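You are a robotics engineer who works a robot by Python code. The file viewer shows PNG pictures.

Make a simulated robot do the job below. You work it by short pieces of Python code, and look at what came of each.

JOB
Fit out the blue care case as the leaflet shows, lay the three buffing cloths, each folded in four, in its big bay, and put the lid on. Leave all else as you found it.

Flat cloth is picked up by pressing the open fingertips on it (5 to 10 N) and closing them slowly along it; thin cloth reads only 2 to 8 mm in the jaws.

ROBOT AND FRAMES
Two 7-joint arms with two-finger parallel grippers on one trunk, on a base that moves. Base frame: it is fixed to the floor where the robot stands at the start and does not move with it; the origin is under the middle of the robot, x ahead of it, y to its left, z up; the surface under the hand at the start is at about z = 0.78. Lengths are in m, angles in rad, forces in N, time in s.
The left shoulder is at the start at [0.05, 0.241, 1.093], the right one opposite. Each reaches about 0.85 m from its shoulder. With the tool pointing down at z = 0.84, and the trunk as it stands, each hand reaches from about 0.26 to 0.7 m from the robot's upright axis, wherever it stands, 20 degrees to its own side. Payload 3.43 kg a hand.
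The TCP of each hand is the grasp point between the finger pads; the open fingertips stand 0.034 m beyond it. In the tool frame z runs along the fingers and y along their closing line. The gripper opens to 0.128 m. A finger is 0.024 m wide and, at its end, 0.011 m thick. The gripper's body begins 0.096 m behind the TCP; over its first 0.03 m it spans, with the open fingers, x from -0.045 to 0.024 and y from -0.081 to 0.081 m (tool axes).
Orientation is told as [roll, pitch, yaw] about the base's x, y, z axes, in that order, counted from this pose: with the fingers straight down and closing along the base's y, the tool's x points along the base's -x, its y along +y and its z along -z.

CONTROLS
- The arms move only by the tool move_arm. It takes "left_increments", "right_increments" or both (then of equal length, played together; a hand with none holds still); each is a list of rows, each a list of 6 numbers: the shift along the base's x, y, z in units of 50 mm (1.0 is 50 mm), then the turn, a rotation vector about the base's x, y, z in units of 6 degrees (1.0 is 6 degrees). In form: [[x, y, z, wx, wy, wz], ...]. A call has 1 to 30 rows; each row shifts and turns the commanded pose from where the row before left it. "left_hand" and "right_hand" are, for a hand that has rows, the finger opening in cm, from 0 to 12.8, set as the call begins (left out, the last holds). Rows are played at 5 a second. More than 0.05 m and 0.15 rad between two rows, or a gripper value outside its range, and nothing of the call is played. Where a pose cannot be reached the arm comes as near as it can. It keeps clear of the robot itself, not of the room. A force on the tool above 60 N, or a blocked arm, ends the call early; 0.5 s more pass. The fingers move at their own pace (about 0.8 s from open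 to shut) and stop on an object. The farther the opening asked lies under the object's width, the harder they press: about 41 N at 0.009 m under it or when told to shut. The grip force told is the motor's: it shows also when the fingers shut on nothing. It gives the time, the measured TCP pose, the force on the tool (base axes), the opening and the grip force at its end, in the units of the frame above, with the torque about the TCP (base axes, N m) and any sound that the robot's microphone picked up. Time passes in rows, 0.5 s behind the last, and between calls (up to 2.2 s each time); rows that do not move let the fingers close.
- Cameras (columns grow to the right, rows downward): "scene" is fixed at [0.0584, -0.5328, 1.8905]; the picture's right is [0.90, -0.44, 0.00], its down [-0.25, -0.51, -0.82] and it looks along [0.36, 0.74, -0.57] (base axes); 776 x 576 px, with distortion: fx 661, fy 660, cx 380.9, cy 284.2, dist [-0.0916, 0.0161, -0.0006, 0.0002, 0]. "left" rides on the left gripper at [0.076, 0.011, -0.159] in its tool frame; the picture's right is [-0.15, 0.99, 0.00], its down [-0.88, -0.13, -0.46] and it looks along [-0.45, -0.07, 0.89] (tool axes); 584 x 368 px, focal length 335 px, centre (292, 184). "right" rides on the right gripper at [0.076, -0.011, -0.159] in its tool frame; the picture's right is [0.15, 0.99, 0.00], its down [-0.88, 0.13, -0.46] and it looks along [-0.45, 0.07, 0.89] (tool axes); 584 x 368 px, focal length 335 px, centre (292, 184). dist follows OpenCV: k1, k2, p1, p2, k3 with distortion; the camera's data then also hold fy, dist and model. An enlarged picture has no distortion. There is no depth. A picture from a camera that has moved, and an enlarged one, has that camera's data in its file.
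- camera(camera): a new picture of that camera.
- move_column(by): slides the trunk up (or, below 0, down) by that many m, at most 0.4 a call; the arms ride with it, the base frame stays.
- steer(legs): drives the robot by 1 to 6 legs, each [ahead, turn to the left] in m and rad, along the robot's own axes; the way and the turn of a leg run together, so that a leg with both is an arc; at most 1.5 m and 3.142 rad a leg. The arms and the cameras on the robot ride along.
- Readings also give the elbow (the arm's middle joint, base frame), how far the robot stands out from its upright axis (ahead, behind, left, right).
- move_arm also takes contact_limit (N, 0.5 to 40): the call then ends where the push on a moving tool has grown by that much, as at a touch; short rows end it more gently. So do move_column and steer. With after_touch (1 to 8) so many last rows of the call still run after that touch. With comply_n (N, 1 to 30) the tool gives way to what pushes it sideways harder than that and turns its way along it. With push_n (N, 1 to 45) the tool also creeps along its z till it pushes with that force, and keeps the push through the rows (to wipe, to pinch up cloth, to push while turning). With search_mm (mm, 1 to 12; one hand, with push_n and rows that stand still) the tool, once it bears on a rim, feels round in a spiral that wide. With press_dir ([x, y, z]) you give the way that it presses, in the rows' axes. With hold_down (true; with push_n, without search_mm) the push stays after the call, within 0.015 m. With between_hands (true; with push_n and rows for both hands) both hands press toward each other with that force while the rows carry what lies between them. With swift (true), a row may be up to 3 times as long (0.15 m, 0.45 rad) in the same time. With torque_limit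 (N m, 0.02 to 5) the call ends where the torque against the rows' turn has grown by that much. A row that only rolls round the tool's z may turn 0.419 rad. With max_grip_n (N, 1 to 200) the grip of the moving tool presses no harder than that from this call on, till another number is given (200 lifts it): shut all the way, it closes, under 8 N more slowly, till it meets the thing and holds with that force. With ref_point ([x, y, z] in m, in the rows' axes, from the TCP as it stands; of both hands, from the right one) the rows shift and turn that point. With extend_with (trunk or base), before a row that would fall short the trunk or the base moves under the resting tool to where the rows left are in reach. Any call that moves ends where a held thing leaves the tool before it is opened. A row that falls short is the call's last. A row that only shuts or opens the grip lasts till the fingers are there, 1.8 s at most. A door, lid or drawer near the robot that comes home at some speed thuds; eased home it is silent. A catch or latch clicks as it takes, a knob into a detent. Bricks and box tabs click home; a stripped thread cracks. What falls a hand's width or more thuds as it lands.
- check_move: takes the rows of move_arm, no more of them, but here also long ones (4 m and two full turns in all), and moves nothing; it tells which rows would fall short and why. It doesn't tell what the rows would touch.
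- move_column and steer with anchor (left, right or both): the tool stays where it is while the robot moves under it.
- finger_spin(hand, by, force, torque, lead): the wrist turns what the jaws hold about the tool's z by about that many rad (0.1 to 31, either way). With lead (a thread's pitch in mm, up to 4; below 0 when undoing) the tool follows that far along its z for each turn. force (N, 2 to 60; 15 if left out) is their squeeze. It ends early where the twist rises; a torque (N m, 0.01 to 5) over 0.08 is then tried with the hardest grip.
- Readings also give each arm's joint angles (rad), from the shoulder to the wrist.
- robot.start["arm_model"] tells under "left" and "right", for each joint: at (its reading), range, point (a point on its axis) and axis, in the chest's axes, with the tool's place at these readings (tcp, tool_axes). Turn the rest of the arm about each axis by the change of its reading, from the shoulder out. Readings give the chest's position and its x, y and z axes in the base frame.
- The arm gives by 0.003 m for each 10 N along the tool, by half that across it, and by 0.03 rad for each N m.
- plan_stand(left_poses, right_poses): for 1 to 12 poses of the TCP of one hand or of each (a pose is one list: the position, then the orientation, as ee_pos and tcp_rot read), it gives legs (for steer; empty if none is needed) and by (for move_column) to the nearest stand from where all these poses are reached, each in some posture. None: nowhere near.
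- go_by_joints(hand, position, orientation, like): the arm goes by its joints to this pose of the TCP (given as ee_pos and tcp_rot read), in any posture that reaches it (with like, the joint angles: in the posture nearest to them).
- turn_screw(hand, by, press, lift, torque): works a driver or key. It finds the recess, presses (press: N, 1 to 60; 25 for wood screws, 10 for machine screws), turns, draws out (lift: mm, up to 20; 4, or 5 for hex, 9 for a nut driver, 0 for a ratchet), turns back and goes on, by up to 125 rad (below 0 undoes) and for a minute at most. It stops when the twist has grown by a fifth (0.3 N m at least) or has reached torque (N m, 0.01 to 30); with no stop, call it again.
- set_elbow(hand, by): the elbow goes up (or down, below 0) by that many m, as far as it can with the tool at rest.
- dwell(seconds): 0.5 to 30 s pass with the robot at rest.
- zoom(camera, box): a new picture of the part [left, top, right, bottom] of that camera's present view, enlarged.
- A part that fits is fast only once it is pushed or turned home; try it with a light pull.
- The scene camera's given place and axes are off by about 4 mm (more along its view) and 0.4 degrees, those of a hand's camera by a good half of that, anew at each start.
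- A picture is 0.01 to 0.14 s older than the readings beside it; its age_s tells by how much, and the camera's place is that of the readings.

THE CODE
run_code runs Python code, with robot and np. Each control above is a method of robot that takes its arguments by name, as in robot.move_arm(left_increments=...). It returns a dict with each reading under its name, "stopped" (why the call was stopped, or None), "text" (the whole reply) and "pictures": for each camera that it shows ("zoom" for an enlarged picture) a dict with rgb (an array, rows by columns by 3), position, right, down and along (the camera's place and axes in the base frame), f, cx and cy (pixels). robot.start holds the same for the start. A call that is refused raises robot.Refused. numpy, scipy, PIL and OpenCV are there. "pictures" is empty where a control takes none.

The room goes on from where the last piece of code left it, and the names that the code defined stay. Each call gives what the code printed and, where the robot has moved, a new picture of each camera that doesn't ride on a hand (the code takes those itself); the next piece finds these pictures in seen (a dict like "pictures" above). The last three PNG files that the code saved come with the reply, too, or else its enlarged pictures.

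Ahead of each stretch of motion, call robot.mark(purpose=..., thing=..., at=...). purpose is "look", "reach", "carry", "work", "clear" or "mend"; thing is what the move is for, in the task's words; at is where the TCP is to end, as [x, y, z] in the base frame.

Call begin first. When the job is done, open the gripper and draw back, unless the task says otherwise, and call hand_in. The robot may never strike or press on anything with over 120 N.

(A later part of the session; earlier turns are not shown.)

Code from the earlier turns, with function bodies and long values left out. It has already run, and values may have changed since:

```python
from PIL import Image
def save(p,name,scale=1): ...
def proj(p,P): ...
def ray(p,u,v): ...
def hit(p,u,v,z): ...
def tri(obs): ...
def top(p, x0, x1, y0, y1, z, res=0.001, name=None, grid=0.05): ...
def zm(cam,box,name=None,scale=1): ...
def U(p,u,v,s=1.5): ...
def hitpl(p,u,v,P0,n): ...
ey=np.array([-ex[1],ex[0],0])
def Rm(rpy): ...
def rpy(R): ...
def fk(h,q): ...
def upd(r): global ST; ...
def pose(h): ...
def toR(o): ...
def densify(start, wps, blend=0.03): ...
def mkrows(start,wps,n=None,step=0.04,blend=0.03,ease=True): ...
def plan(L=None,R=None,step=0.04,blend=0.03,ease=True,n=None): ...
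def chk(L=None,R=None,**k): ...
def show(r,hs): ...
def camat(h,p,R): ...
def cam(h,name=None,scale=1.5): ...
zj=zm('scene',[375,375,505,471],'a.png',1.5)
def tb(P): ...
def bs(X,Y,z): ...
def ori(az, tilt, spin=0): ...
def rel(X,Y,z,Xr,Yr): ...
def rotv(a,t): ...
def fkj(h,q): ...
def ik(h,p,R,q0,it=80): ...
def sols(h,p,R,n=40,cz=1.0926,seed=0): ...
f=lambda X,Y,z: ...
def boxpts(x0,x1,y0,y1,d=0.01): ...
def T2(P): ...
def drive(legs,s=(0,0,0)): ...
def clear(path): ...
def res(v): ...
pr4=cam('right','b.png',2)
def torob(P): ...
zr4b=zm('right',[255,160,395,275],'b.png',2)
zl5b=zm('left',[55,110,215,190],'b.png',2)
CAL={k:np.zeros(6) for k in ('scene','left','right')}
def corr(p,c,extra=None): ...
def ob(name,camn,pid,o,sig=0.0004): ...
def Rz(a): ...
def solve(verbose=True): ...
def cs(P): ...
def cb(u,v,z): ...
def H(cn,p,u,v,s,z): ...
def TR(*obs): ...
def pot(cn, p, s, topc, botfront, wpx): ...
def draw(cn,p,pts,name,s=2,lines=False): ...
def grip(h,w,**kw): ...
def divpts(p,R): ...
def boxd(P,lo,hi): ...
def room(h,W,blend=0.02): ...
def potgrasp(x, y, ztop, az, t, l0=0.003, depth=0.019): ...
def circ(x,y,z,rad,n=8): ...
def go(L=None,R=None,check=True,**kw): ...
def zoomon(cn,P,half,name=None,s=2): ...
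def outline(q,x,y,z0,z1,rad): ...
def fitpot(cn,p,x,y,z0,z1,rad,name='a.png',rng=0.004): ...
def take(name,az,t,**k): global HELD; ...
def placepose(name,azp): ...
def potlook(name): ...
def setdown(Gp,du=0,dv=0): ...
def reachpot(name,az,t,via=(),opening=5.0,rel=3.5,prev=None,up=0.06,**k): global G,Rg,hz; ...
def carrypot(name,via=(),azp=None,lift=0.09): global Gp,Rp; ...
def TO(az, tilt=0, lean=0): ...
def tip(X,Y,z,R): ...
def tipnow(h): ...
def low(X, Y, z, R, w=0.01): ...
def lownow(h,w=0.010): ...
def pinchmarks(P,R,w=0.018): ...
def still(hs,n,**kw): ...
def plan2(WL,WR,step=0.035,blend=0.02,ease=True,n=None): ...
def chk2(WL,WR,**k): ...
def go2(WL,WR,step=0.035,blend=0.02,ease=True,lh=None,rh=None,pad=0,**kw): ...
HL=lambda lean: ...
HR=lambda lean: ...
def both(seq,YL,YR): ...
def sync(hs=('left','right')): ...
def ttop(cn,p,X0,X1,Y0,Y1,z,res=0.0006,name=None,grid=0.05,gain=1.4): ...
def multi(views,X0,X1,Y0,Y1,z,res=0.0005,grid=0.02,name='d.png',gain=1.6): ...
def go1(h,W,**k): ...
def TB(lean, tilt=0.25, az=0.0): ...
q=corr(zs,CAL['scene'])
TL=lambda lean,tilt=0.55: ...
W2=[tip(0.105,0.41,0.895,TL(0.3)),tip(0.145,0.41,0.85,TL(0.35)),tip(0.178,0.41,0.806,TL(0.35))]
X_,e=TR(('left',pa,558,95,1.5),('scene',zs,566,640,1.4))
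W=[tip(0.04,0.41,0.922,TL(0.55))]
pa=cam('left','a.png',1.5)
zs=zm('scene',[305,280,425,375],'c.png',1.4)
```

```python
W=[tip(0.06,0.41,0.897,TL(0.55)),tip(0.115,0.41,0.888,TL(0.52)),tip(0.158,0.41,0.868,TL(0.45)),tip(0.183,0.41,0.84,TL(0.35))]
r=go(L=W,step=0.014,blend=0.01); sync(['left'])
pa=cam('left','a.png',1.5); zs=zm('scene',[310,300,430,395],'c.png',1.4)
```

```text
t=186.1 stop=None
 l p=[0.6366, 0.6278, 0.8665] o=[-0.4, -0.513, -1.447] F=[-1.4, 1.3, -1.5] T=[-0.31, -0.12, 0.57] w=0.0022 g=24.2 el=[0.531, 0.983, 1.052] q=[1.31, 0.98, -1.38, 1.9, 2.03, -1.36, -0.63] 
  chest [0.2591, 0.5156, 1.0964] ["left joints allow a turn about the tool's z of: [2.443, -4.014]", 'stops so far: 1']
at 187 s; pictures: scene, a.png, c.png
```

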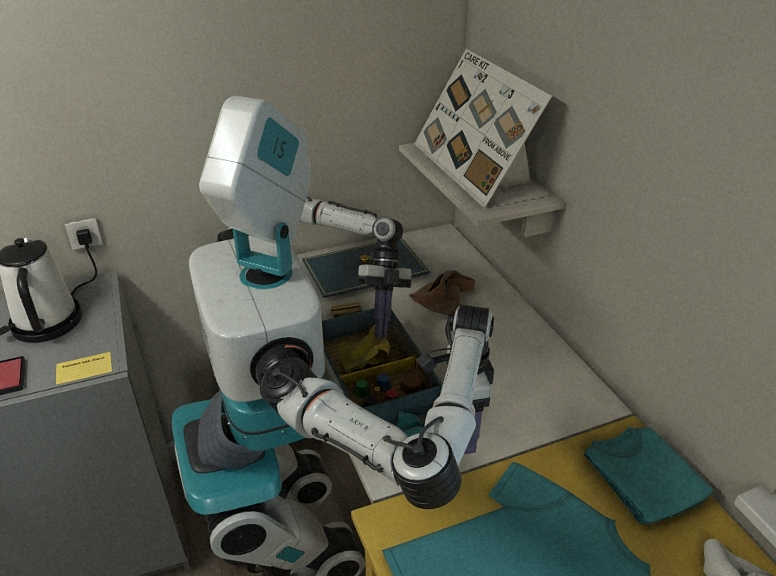

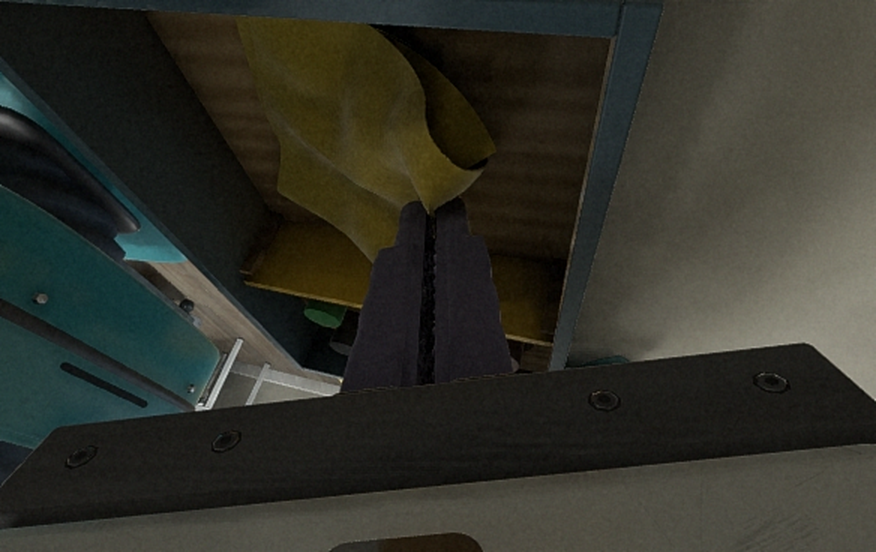

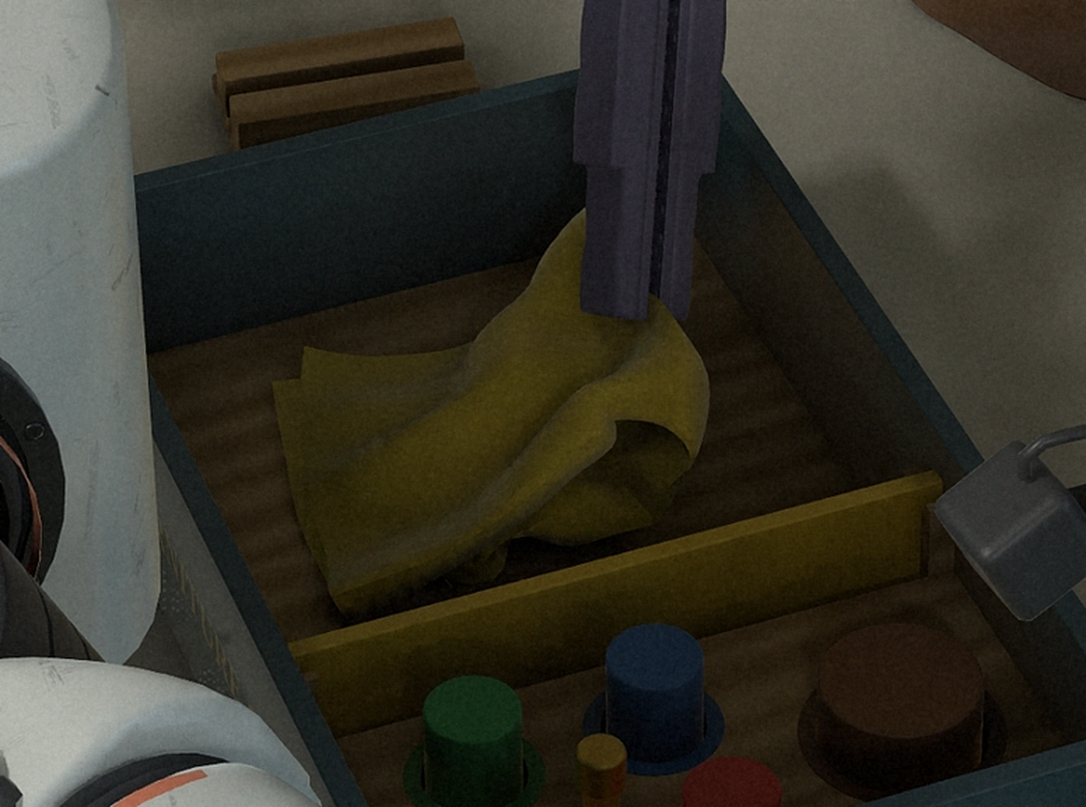

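```python
def bright(p,name,s=1.5,g=2.0):
    im=np.clip((p['rgb']/255.)**0.8*255*g,0,255).astype(np.uint8); Image.fromarray(im).resize((int(im.shape[1]*s),int(im.shape[0]*s)),Image.LANCZOS).save(name)
z1=zm('scene',[335,318,405,375]); bright(z1,'a.png',1.4,1.8)
z2=zm('left',[140,0,380,200]); bright(z2,'b.png',1.8,1.8)
print([tb(H('scene',zs,*uv,1.4,0.79)).round(3).tolist() for uv in [(275,382),(305,348),(345,612),(485,583),(650,522)]])
```

```text
[[0.092, 0.476, 0.79], [0.106, 0.488, 0.79], [0.078, 0.371, 0.79], [0.12, 0.368, 0.79], [0.175, 0.375, 0.79]]
at 188 s; pictures: a.png, b.png
```

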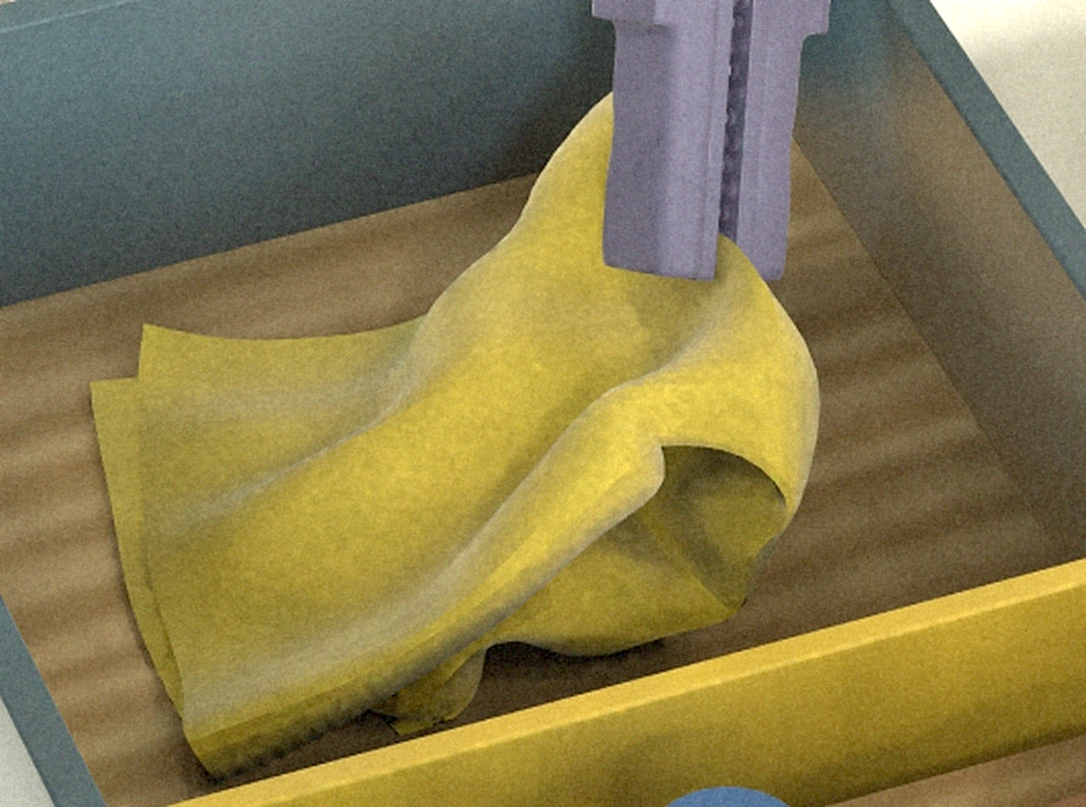

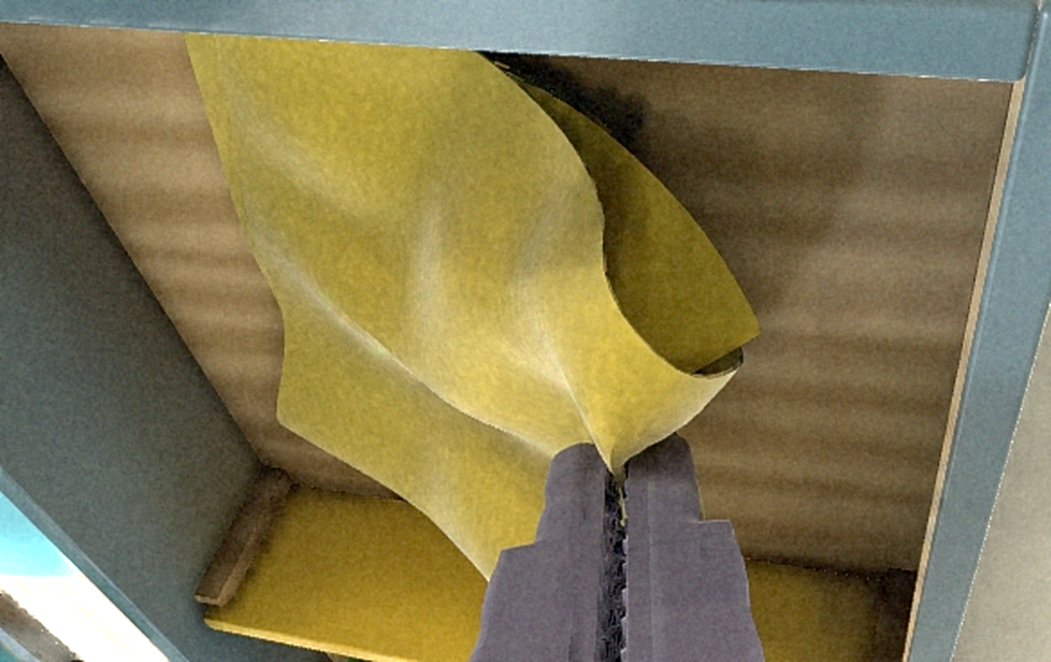

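```python
def TQ(lean,tilt=0.5,az=-np.pi): return TB(lean,tilt,az)
W=[tip(0.15,0.42,0.93,TL(0.2)),tip(0.135,0.47,0.99,TO(-2.2,0.52,0)),tip(0.128,0.565,0.985,TQ(0.1)),tip(0.128,0.575,0.935,TQ(0.25))]
W2=[tip(0.128,0.52,0.90,TQ(0.4)),tip(0.128,0.48,0.872,TQ(0.55)),tip(0.128,0.42,0.86,TQ(0.55)),tip(0.128,0.38,0.84,TQ(0.45)),tip(0.128,0.362,0.806,TQ(0.35))]
print(chk(L=W+W2),room('left',W+W2))
robot.mark(purpose='mend',thing='yellow buffing cloth',at=W2[-1][0].tolist())
r=go(L=W,step=0.028,blend=0.015); sync(['left'])
pa=cam('left','a.png',1.5); zs=zm('scene',[300,250,420,345],'c.png',1.3)
```

```text
every row is in reach {}
t=193.1 stop=None
 l p=[0.6009, 0.7715, 0.964] o=[-0.279, -0.485, -3.094] F=[-0.3, 1.3, -1.3] T=[-0.08, 0.21, 0.4] w=0.0022 g=23.7 el=[0.538, 0.955, 1.204] q=[2.12, 0.84, -2.05, 1.89, 2.17, -1.9, -2.12] 
  chest [0.2592, 0.5156, 1.0974] ["left joints allow a turn about the tool's z of: [0.873, -5.236]", 'stops so far: 1']
at 194 s; pictures: scene, a.png, c.png
```

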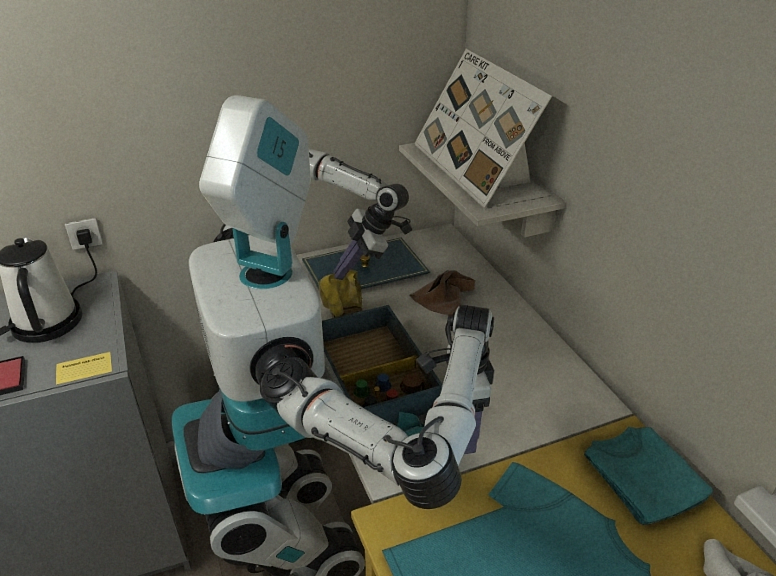

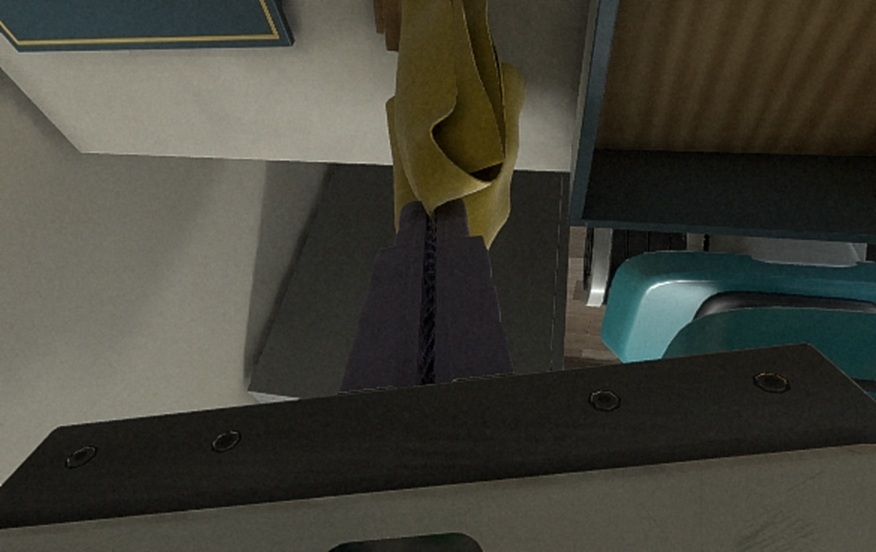

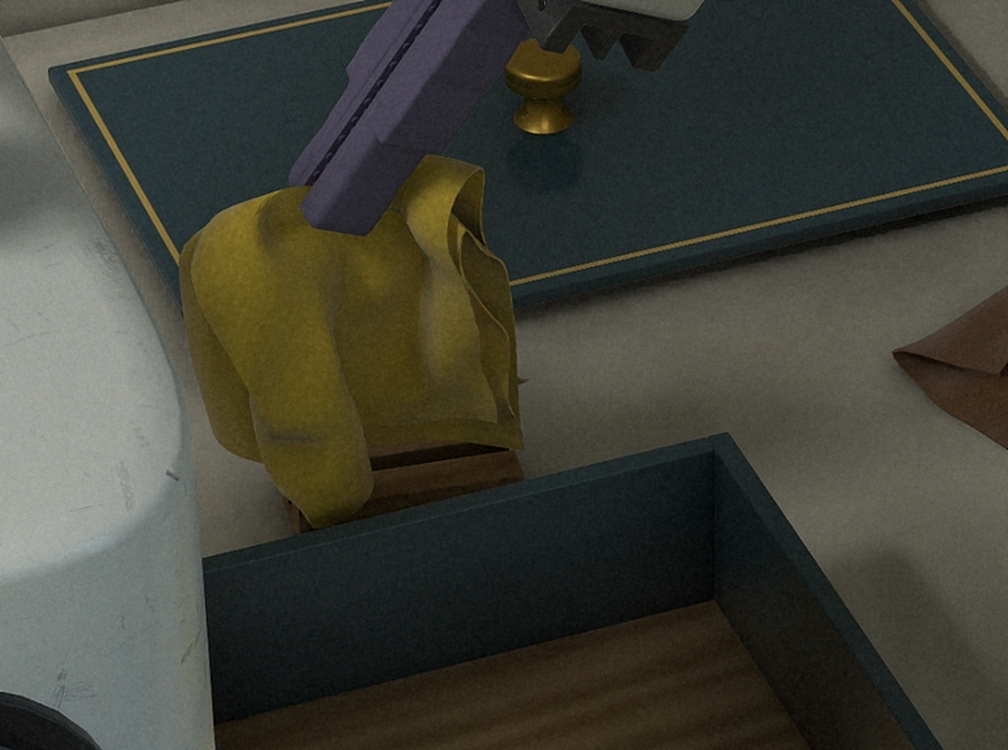

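```python
W=[tip(0.135,0.52,0.90,TQ(0.4,0.4)),tip(0.135,0.48,0.873,TQ(0.55,0.36)),tip(0.135,0.445,0.864,TQ(0.58,0.36))]
r=go(L=W,step=0.015,blend=0.01); sync(['left'])
pa=cam('left'); bright(pa,'a.png',1.5,1.4); zs=zm('scene',[305,280,415,365]); bright(zs,'c.png',1.3,1.5)
```

```text
t=196.3 stop=None
 l p=[0.591, 0.6318, 0.8902] o=[-0.606, -0.304, -3.023] F=[1.0, -0.5, -0.4] T=[0.17, 0.42, 0.19] w=0.0022 g=24.1 el=[0.621, 0.776, 1.199] q=[1.94, 0.21, -2.06, 1.77, 2.15, -1.74, -1.68] 
  chest [0.2591, 0.5156, 1.097] ["left joints allow a turn about the tool's z of: [1.396, -5.061]", 'stops so far: 1']
at 197 s; pictures: scene, a.png, c.png
```

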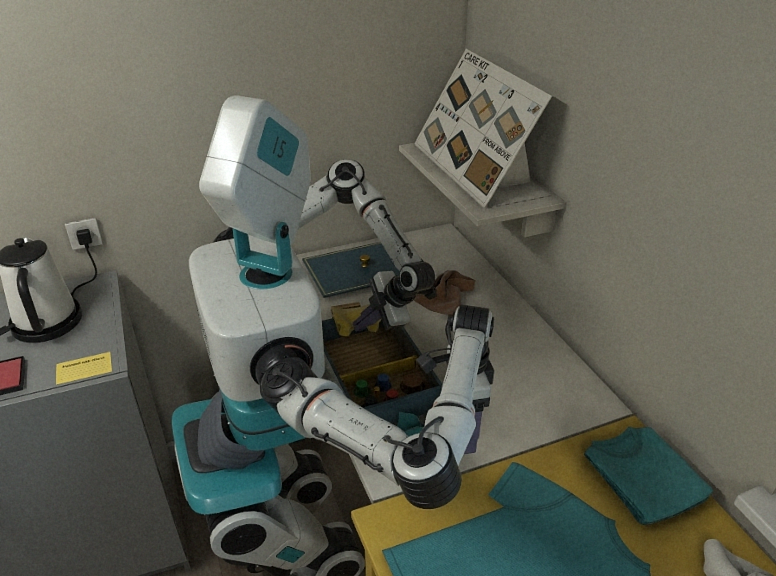

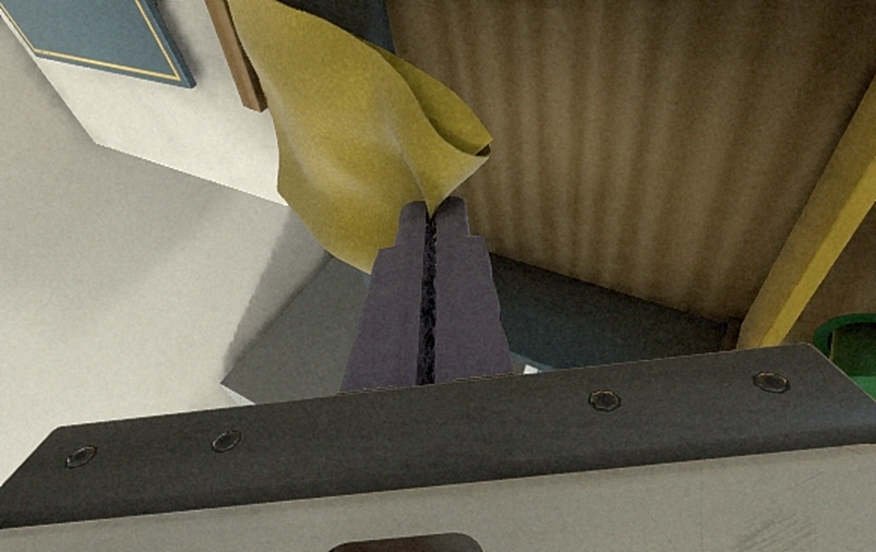

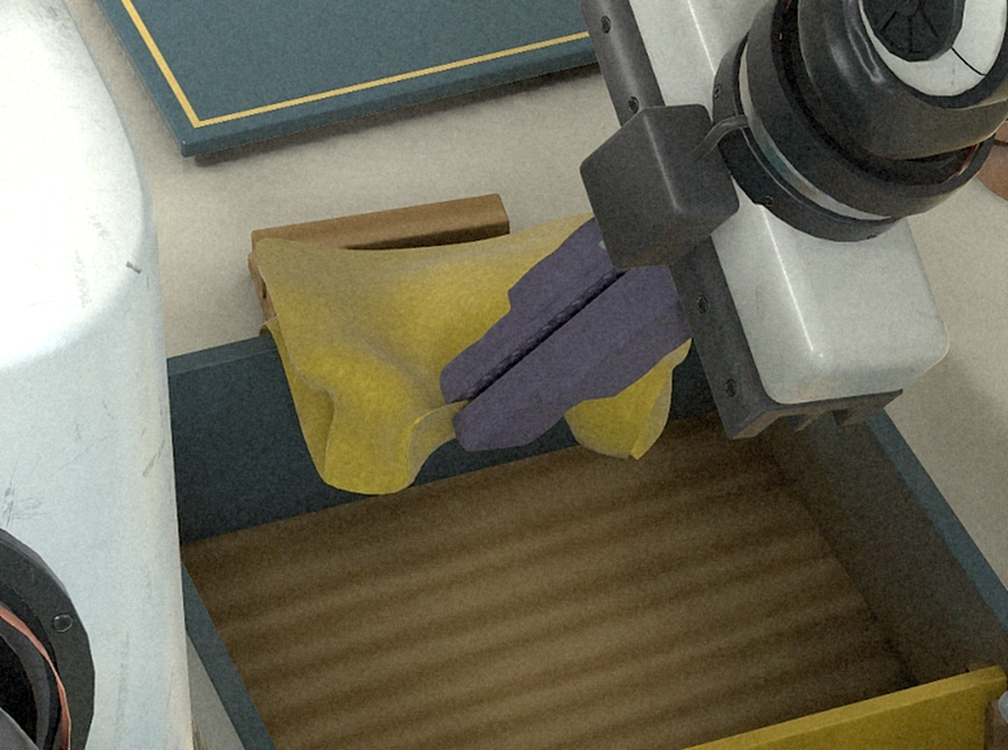

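```python
W=[tip(0.135,0.41,0.855,TQ(0.58,0.36)),tip(0.135,0.378,0.838,TQ(0.5,0.36)),tip(0.135,0.364,0.818,TQ(0.42,0.36))]
r=go(L=W,step=0.013,blend=0.01); sync(['left'])
pa=cam('left'); bright(pa,'a.png',1.8,1.5); zs=zm('scene',[315,300,425,385]); bright(zs,'c.png',1.3,1.5)
```

```text
t=198.7 stop=None
 l p=[0.5837, 0.5562, 0.8472] o=[-0.44, -0.325, -3.075] F=[-0.4, 0.3, -0.8] T=[0.18, 0.14, 0.35] w=0.0022 g=24.0 el=[0.631, 0.737, 1.165] q=[1.82, 0.09, -2.0, 1.65, 2.11, -1.61, -1.66] 
  chest [0.2591, 0.5157, 1.0975] ["left joints allow a turn about the tool's z of: [1.396, -2.793]", 'stops so far: 1']
at 199 s; pictures: scene, a.png, c.png
```

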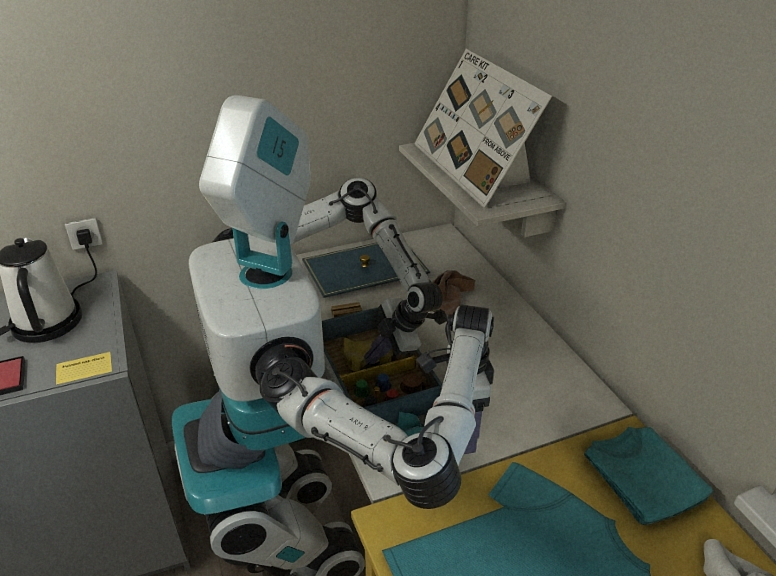

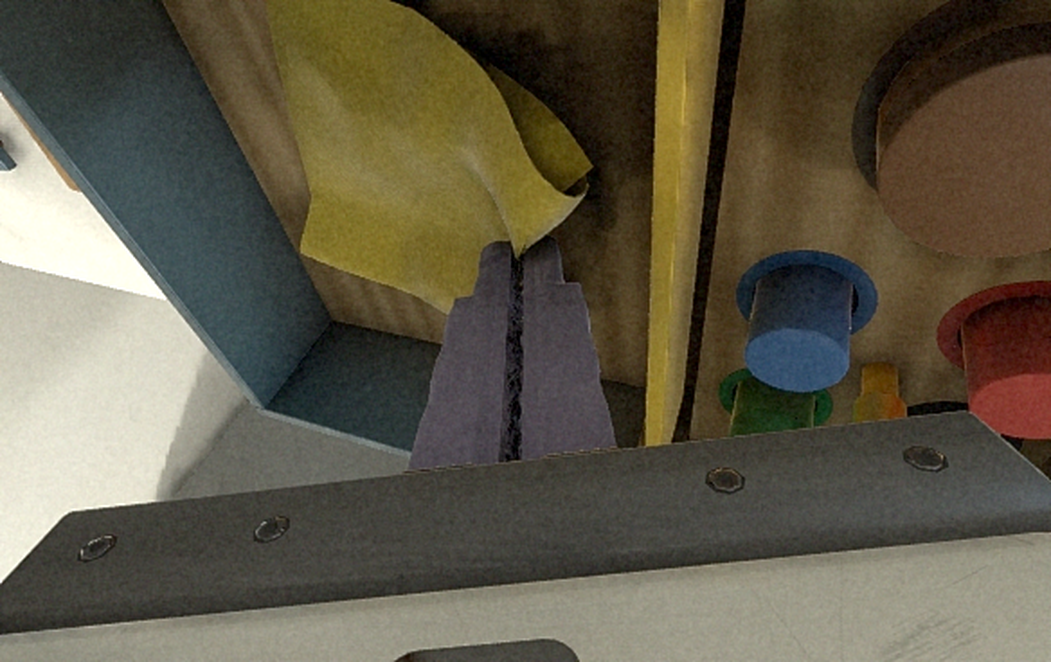

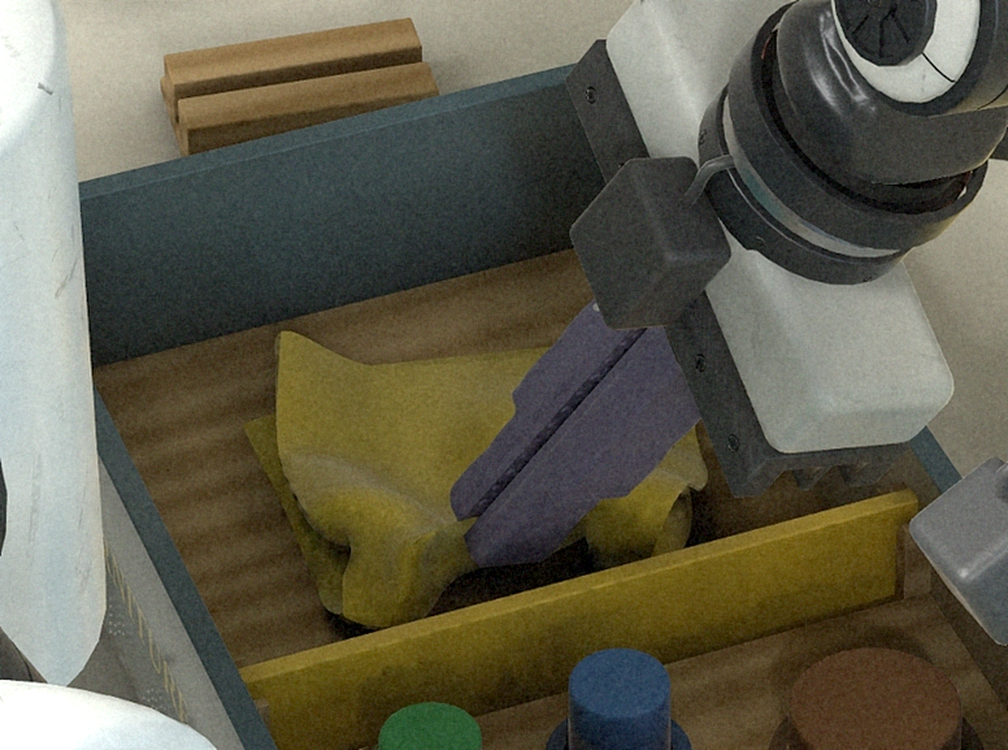

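```python
RQ=TQ(0.42,0.33)
r=go(L=[tip(0.135,0.364,0.803,RQ)],step=0.01)
robot.mark(purpose='clear',thing='yellow buffing cloth',at=tip(0.16,0.345,0.89,RQ)[0].tolist())
r=grip('left',2.4)
r=go(L=[tip(0.142,0.358,0.83,RQ),tip(0.17,0.35,0.89,TQ(0.3,0.3))],step=0.02,blend=0.01); sync(['left'])
pa=cam('left'); bright(pa,'a.png',1.8,1.5); zs=zm('scene',[315,305,425,390]); bright(zs,'c.png',1.3,1.5)
```

```text
t=199.6 stop=None
 l p=[0.5827, 0.5558, 0.8327] o=[-0.44, -0.305, -3.084] F=[0.4, 0.6, 0.4] T=[0.0, 0.16, 0.38] w=0.0022 g=23.6 el=[0.631, 0.731, 1.162] q=[1.81, 0.07, -2.03, 1.66, 2.09, -1.57, -1.66] 
  chest [0.2592, 0.5157, 1.0972] ["left joints allow a turn about the tool's z of: [1.396, -2.967]", 'stops so far: 1']
t=200.4 stop=None
 l p=[0.5825, 0.5559, 0.8329] o=[-0.435, -0.297, -3.084] F=[0.2, 0.8, 0.1] T=[0.02, 0.14, 0.3] w=0.0244 g=0.0 el=[0.631, 0.733, 1.163] q=[1.81, 0.08, -2.02, 1.67, 2.08, -1.56, -1.65] 
  chest [0.2591, 0.5156, 1.0972] ["left joints allow a turn about the tool's z of: [1.396, -2.967]", 'stops so far: 1']
t=202.0 stop=None
 l p=[0.6155, 0.5424, 0.922] o=[-0.305, -0.284, -3.14] F=[0.3, -0.2, 0.3] T=[0.18, 0.1, 0.18] w=0.0244 g=0.0 el=[0.62, 0.759, 1.204] q=[1.94, 0.16, -1.88, 1.61, 2.16, -1.67, -1.77] 
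  chest [0.259, 0.5156, 1.0976] ["left joints allow a turn about the tool's z of: [1.396, -5.236]", 'stops so far: 1']
at 202 s; pictures: scene, a.png, c.png
```

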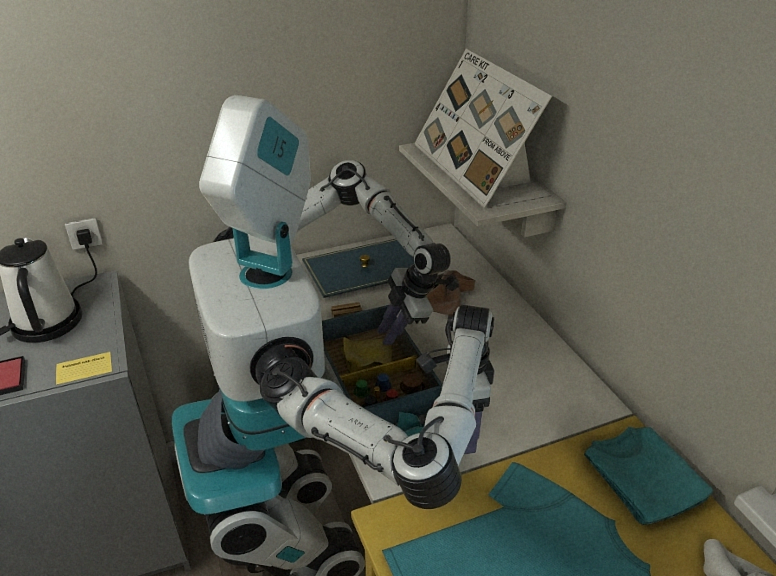

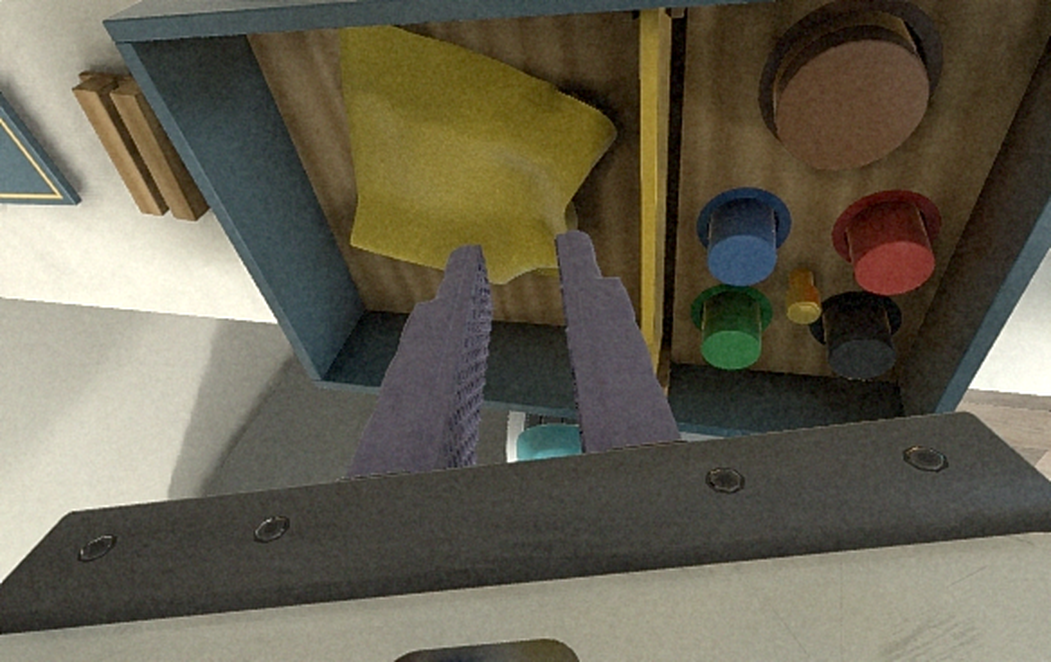

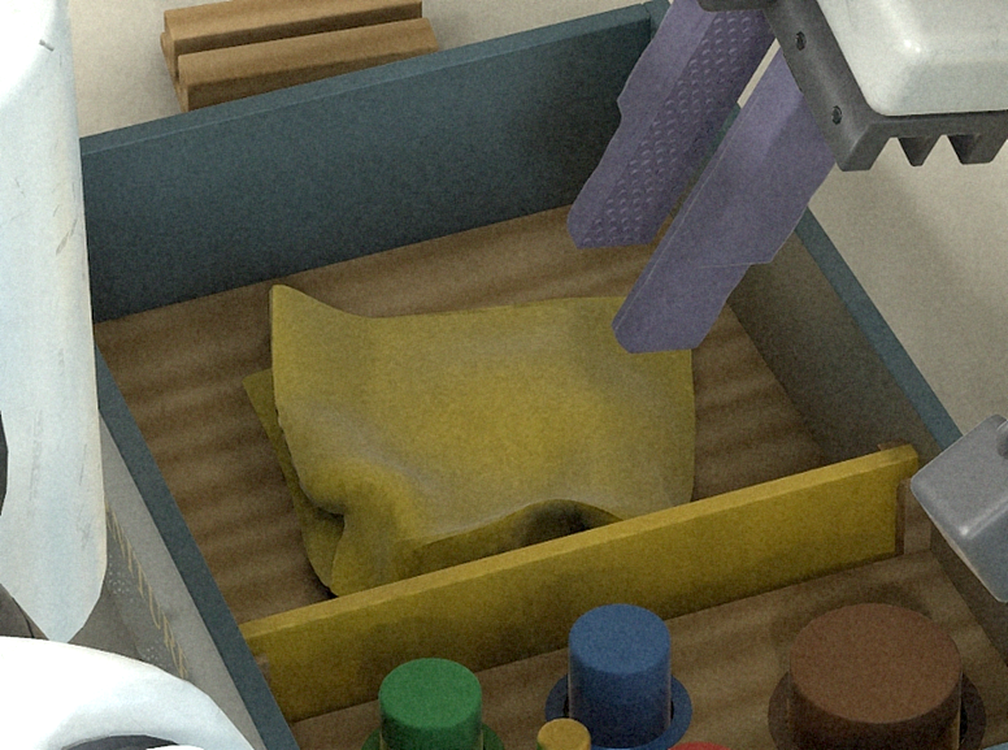

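```python
for a_,b_ in [((350,243),(276,286)),((500,284),(318,503)),((553,190),(556,500))]:
    X_,e=TR(('left',pa,*a_,1.8),('scene',zs,*b_,1.3)); print(tb(X_),e)
print(tb(H('scene',zs,243,380,1.3,0.789)))
z1=zm('scene',[338,325,402,378]); bright(z1,'c.png',1.3,1.8)
z2=zm('left',[170,0,370,170]); bright(z2,'a.png',1.8,1.8)
multi([('left',z2),('scene',zs)],0.04,0.24,0.31,0.51,0.795,0.0004,gain=2.5)
```

```text
[0.1106 0.4831 0.8041] [array([-0.2,  0.1]), array([0.3, 0.6])]
[0.0901 0.3936 0.8041] [array([ 2.7, -2.3]), array([-5.7, -7.8])]
[0.1509 0.3588 0.8098] [array([-0.3,  0.3]), array([0.8, 0.7])]
[0.0931 0.4638 0.789 ]
at 202 s; pictures: c.png, a.png, d.png
```

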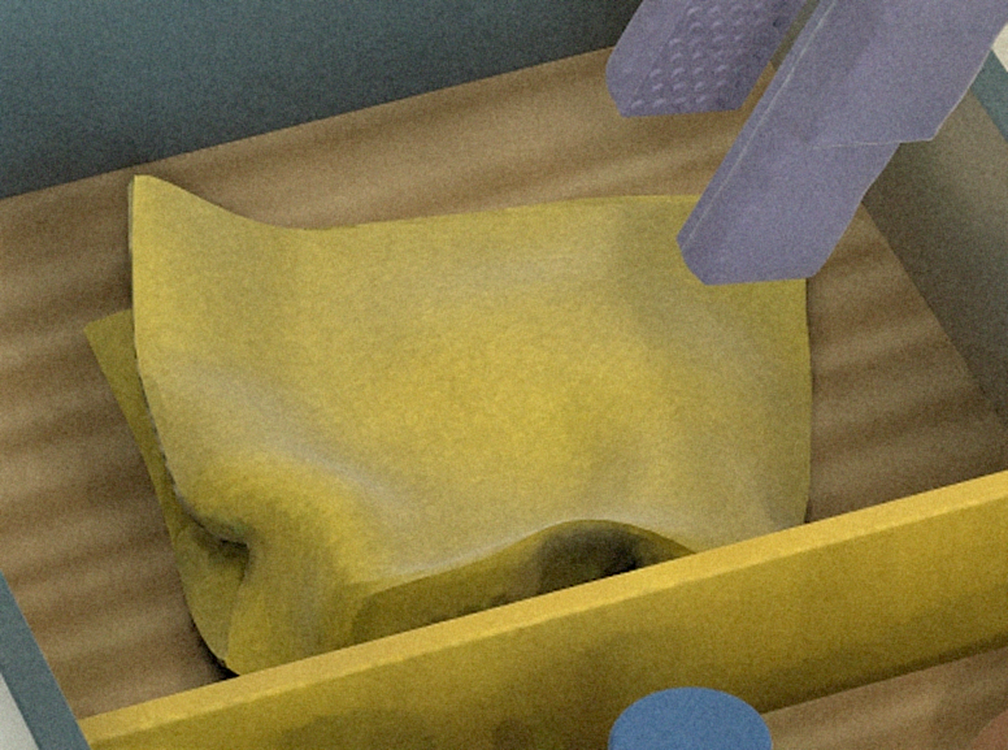

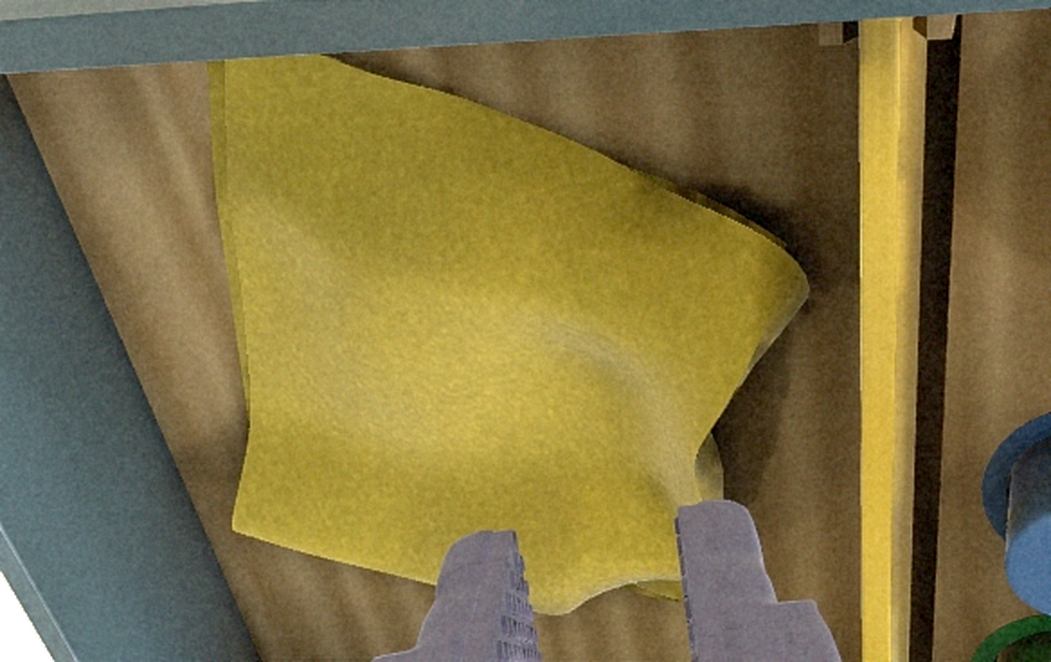

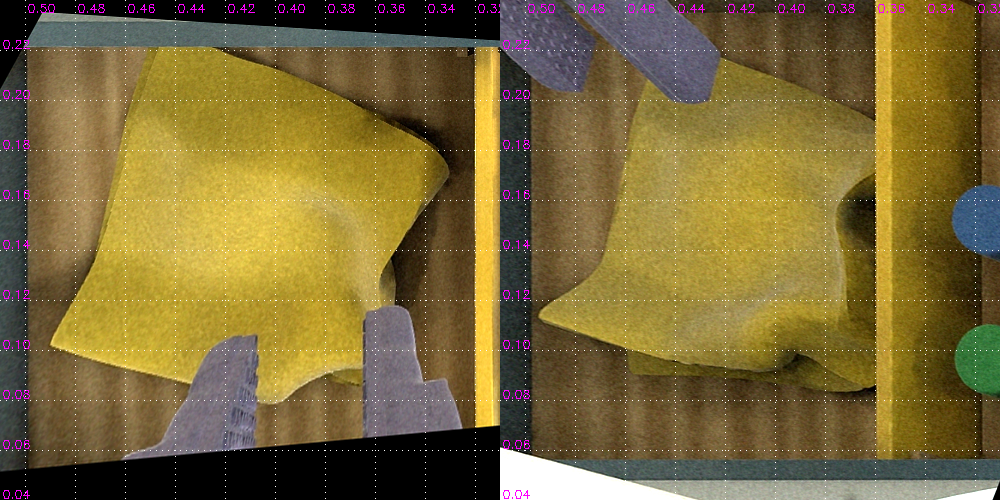

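```python
zt1=zm('right',[340,0,540,126]); bright(zt1,'a.png',2,1.6)
zt2=zm('right',[345,100,545,226]); bright(zt2,'b.png',2,1.6)
print('T2',tb(TR(('right',pr4,517,113,2),('scene',zj,465,731,1.5))[0]))
print('T3',tb(TR(('right',zr4b,97,331,2),('left',zl5b,455,625,2))[0]),tb(TR(('right',zr4b,97,331,2),('scene',zj,782,160,1.5))[0]))
```

```text
T2 [0.1542 0.0649 0.7785]
T3 [0.2977 0.1883 0.7916] [0.2987 0.1829 0.8096]
at 202 s; pictures: a.png, b.png
```

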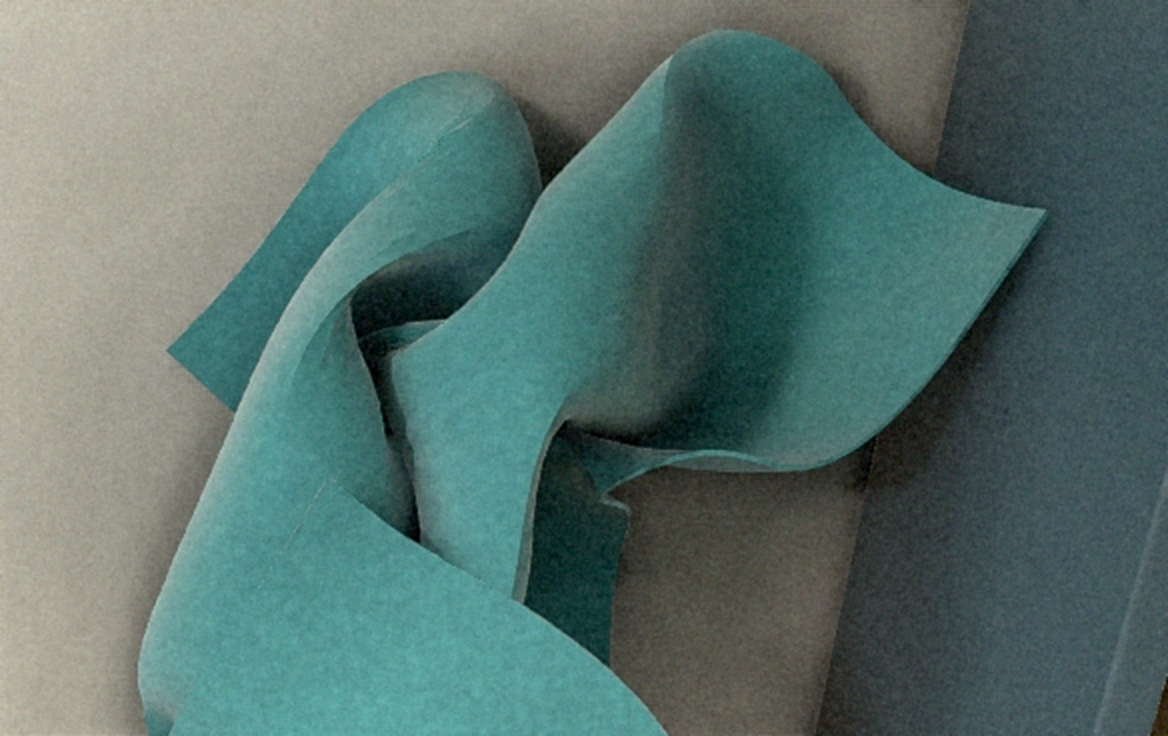

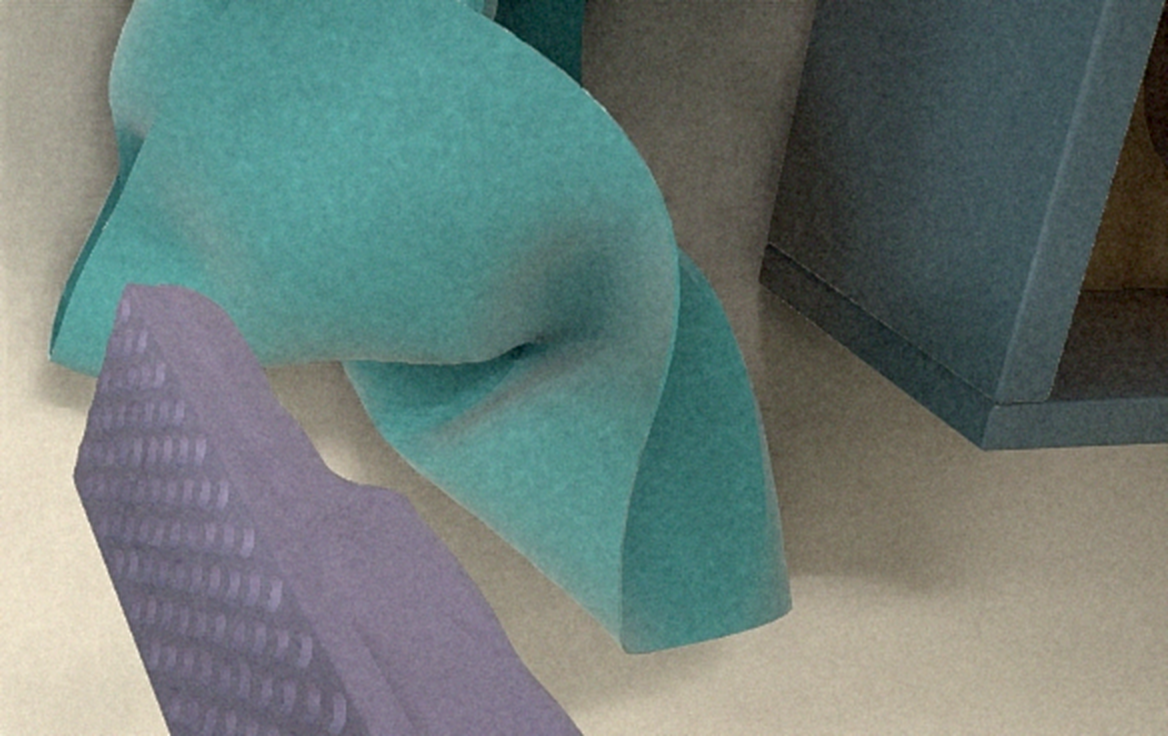

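```python
import inspect
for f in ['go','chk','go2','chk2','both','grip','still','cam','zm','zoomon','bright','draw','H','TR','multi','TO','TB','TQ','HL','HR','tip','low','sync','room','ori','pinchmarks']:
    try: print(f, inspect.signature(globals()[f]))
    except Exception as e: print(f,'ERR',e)
ps=cam('scene','s_now',1) if False else robot.camera(camera='scene')['pictures']['scene']
from PIL import Image
Image.fromarray(ps['rgb']).resize((1552,1152),Image.LANCZOS).save('s_now.png')
pr=cam('right','r_now',2); pl=cam('left','l_now',2)
```

```text
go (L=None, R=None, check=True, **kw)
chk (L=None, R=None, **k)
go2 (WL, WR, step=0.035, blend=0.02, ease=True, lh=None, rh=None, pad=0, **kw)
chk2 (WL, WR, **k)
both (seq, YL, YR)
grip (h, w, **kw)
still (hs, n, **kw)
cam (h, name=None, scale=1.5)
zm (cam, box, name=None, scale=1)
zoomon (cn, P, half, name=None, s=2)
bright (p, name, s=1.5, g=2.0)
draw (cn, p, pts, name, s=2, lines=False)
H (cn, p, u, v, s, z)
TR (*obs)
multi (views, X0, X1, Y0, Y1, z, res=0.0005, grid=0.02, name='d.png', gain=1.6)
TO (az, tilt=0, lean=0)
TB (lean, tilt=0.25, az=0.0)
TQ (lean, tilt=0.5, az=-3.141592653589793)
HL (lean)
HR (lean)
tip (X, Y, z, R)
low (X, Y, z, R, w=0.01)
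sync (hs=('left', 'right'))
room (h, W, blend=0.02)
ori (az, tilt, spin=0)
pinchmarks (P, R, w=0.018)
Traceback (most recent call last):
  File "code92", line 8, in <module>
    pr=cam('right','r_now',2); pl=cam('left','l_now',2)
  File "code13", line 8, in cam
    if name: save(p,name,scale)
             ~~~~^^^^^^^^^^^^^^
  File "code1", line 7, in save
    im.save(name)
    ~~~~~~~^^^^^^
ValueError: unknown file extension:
at 202 s; pictures: s_now.png
```

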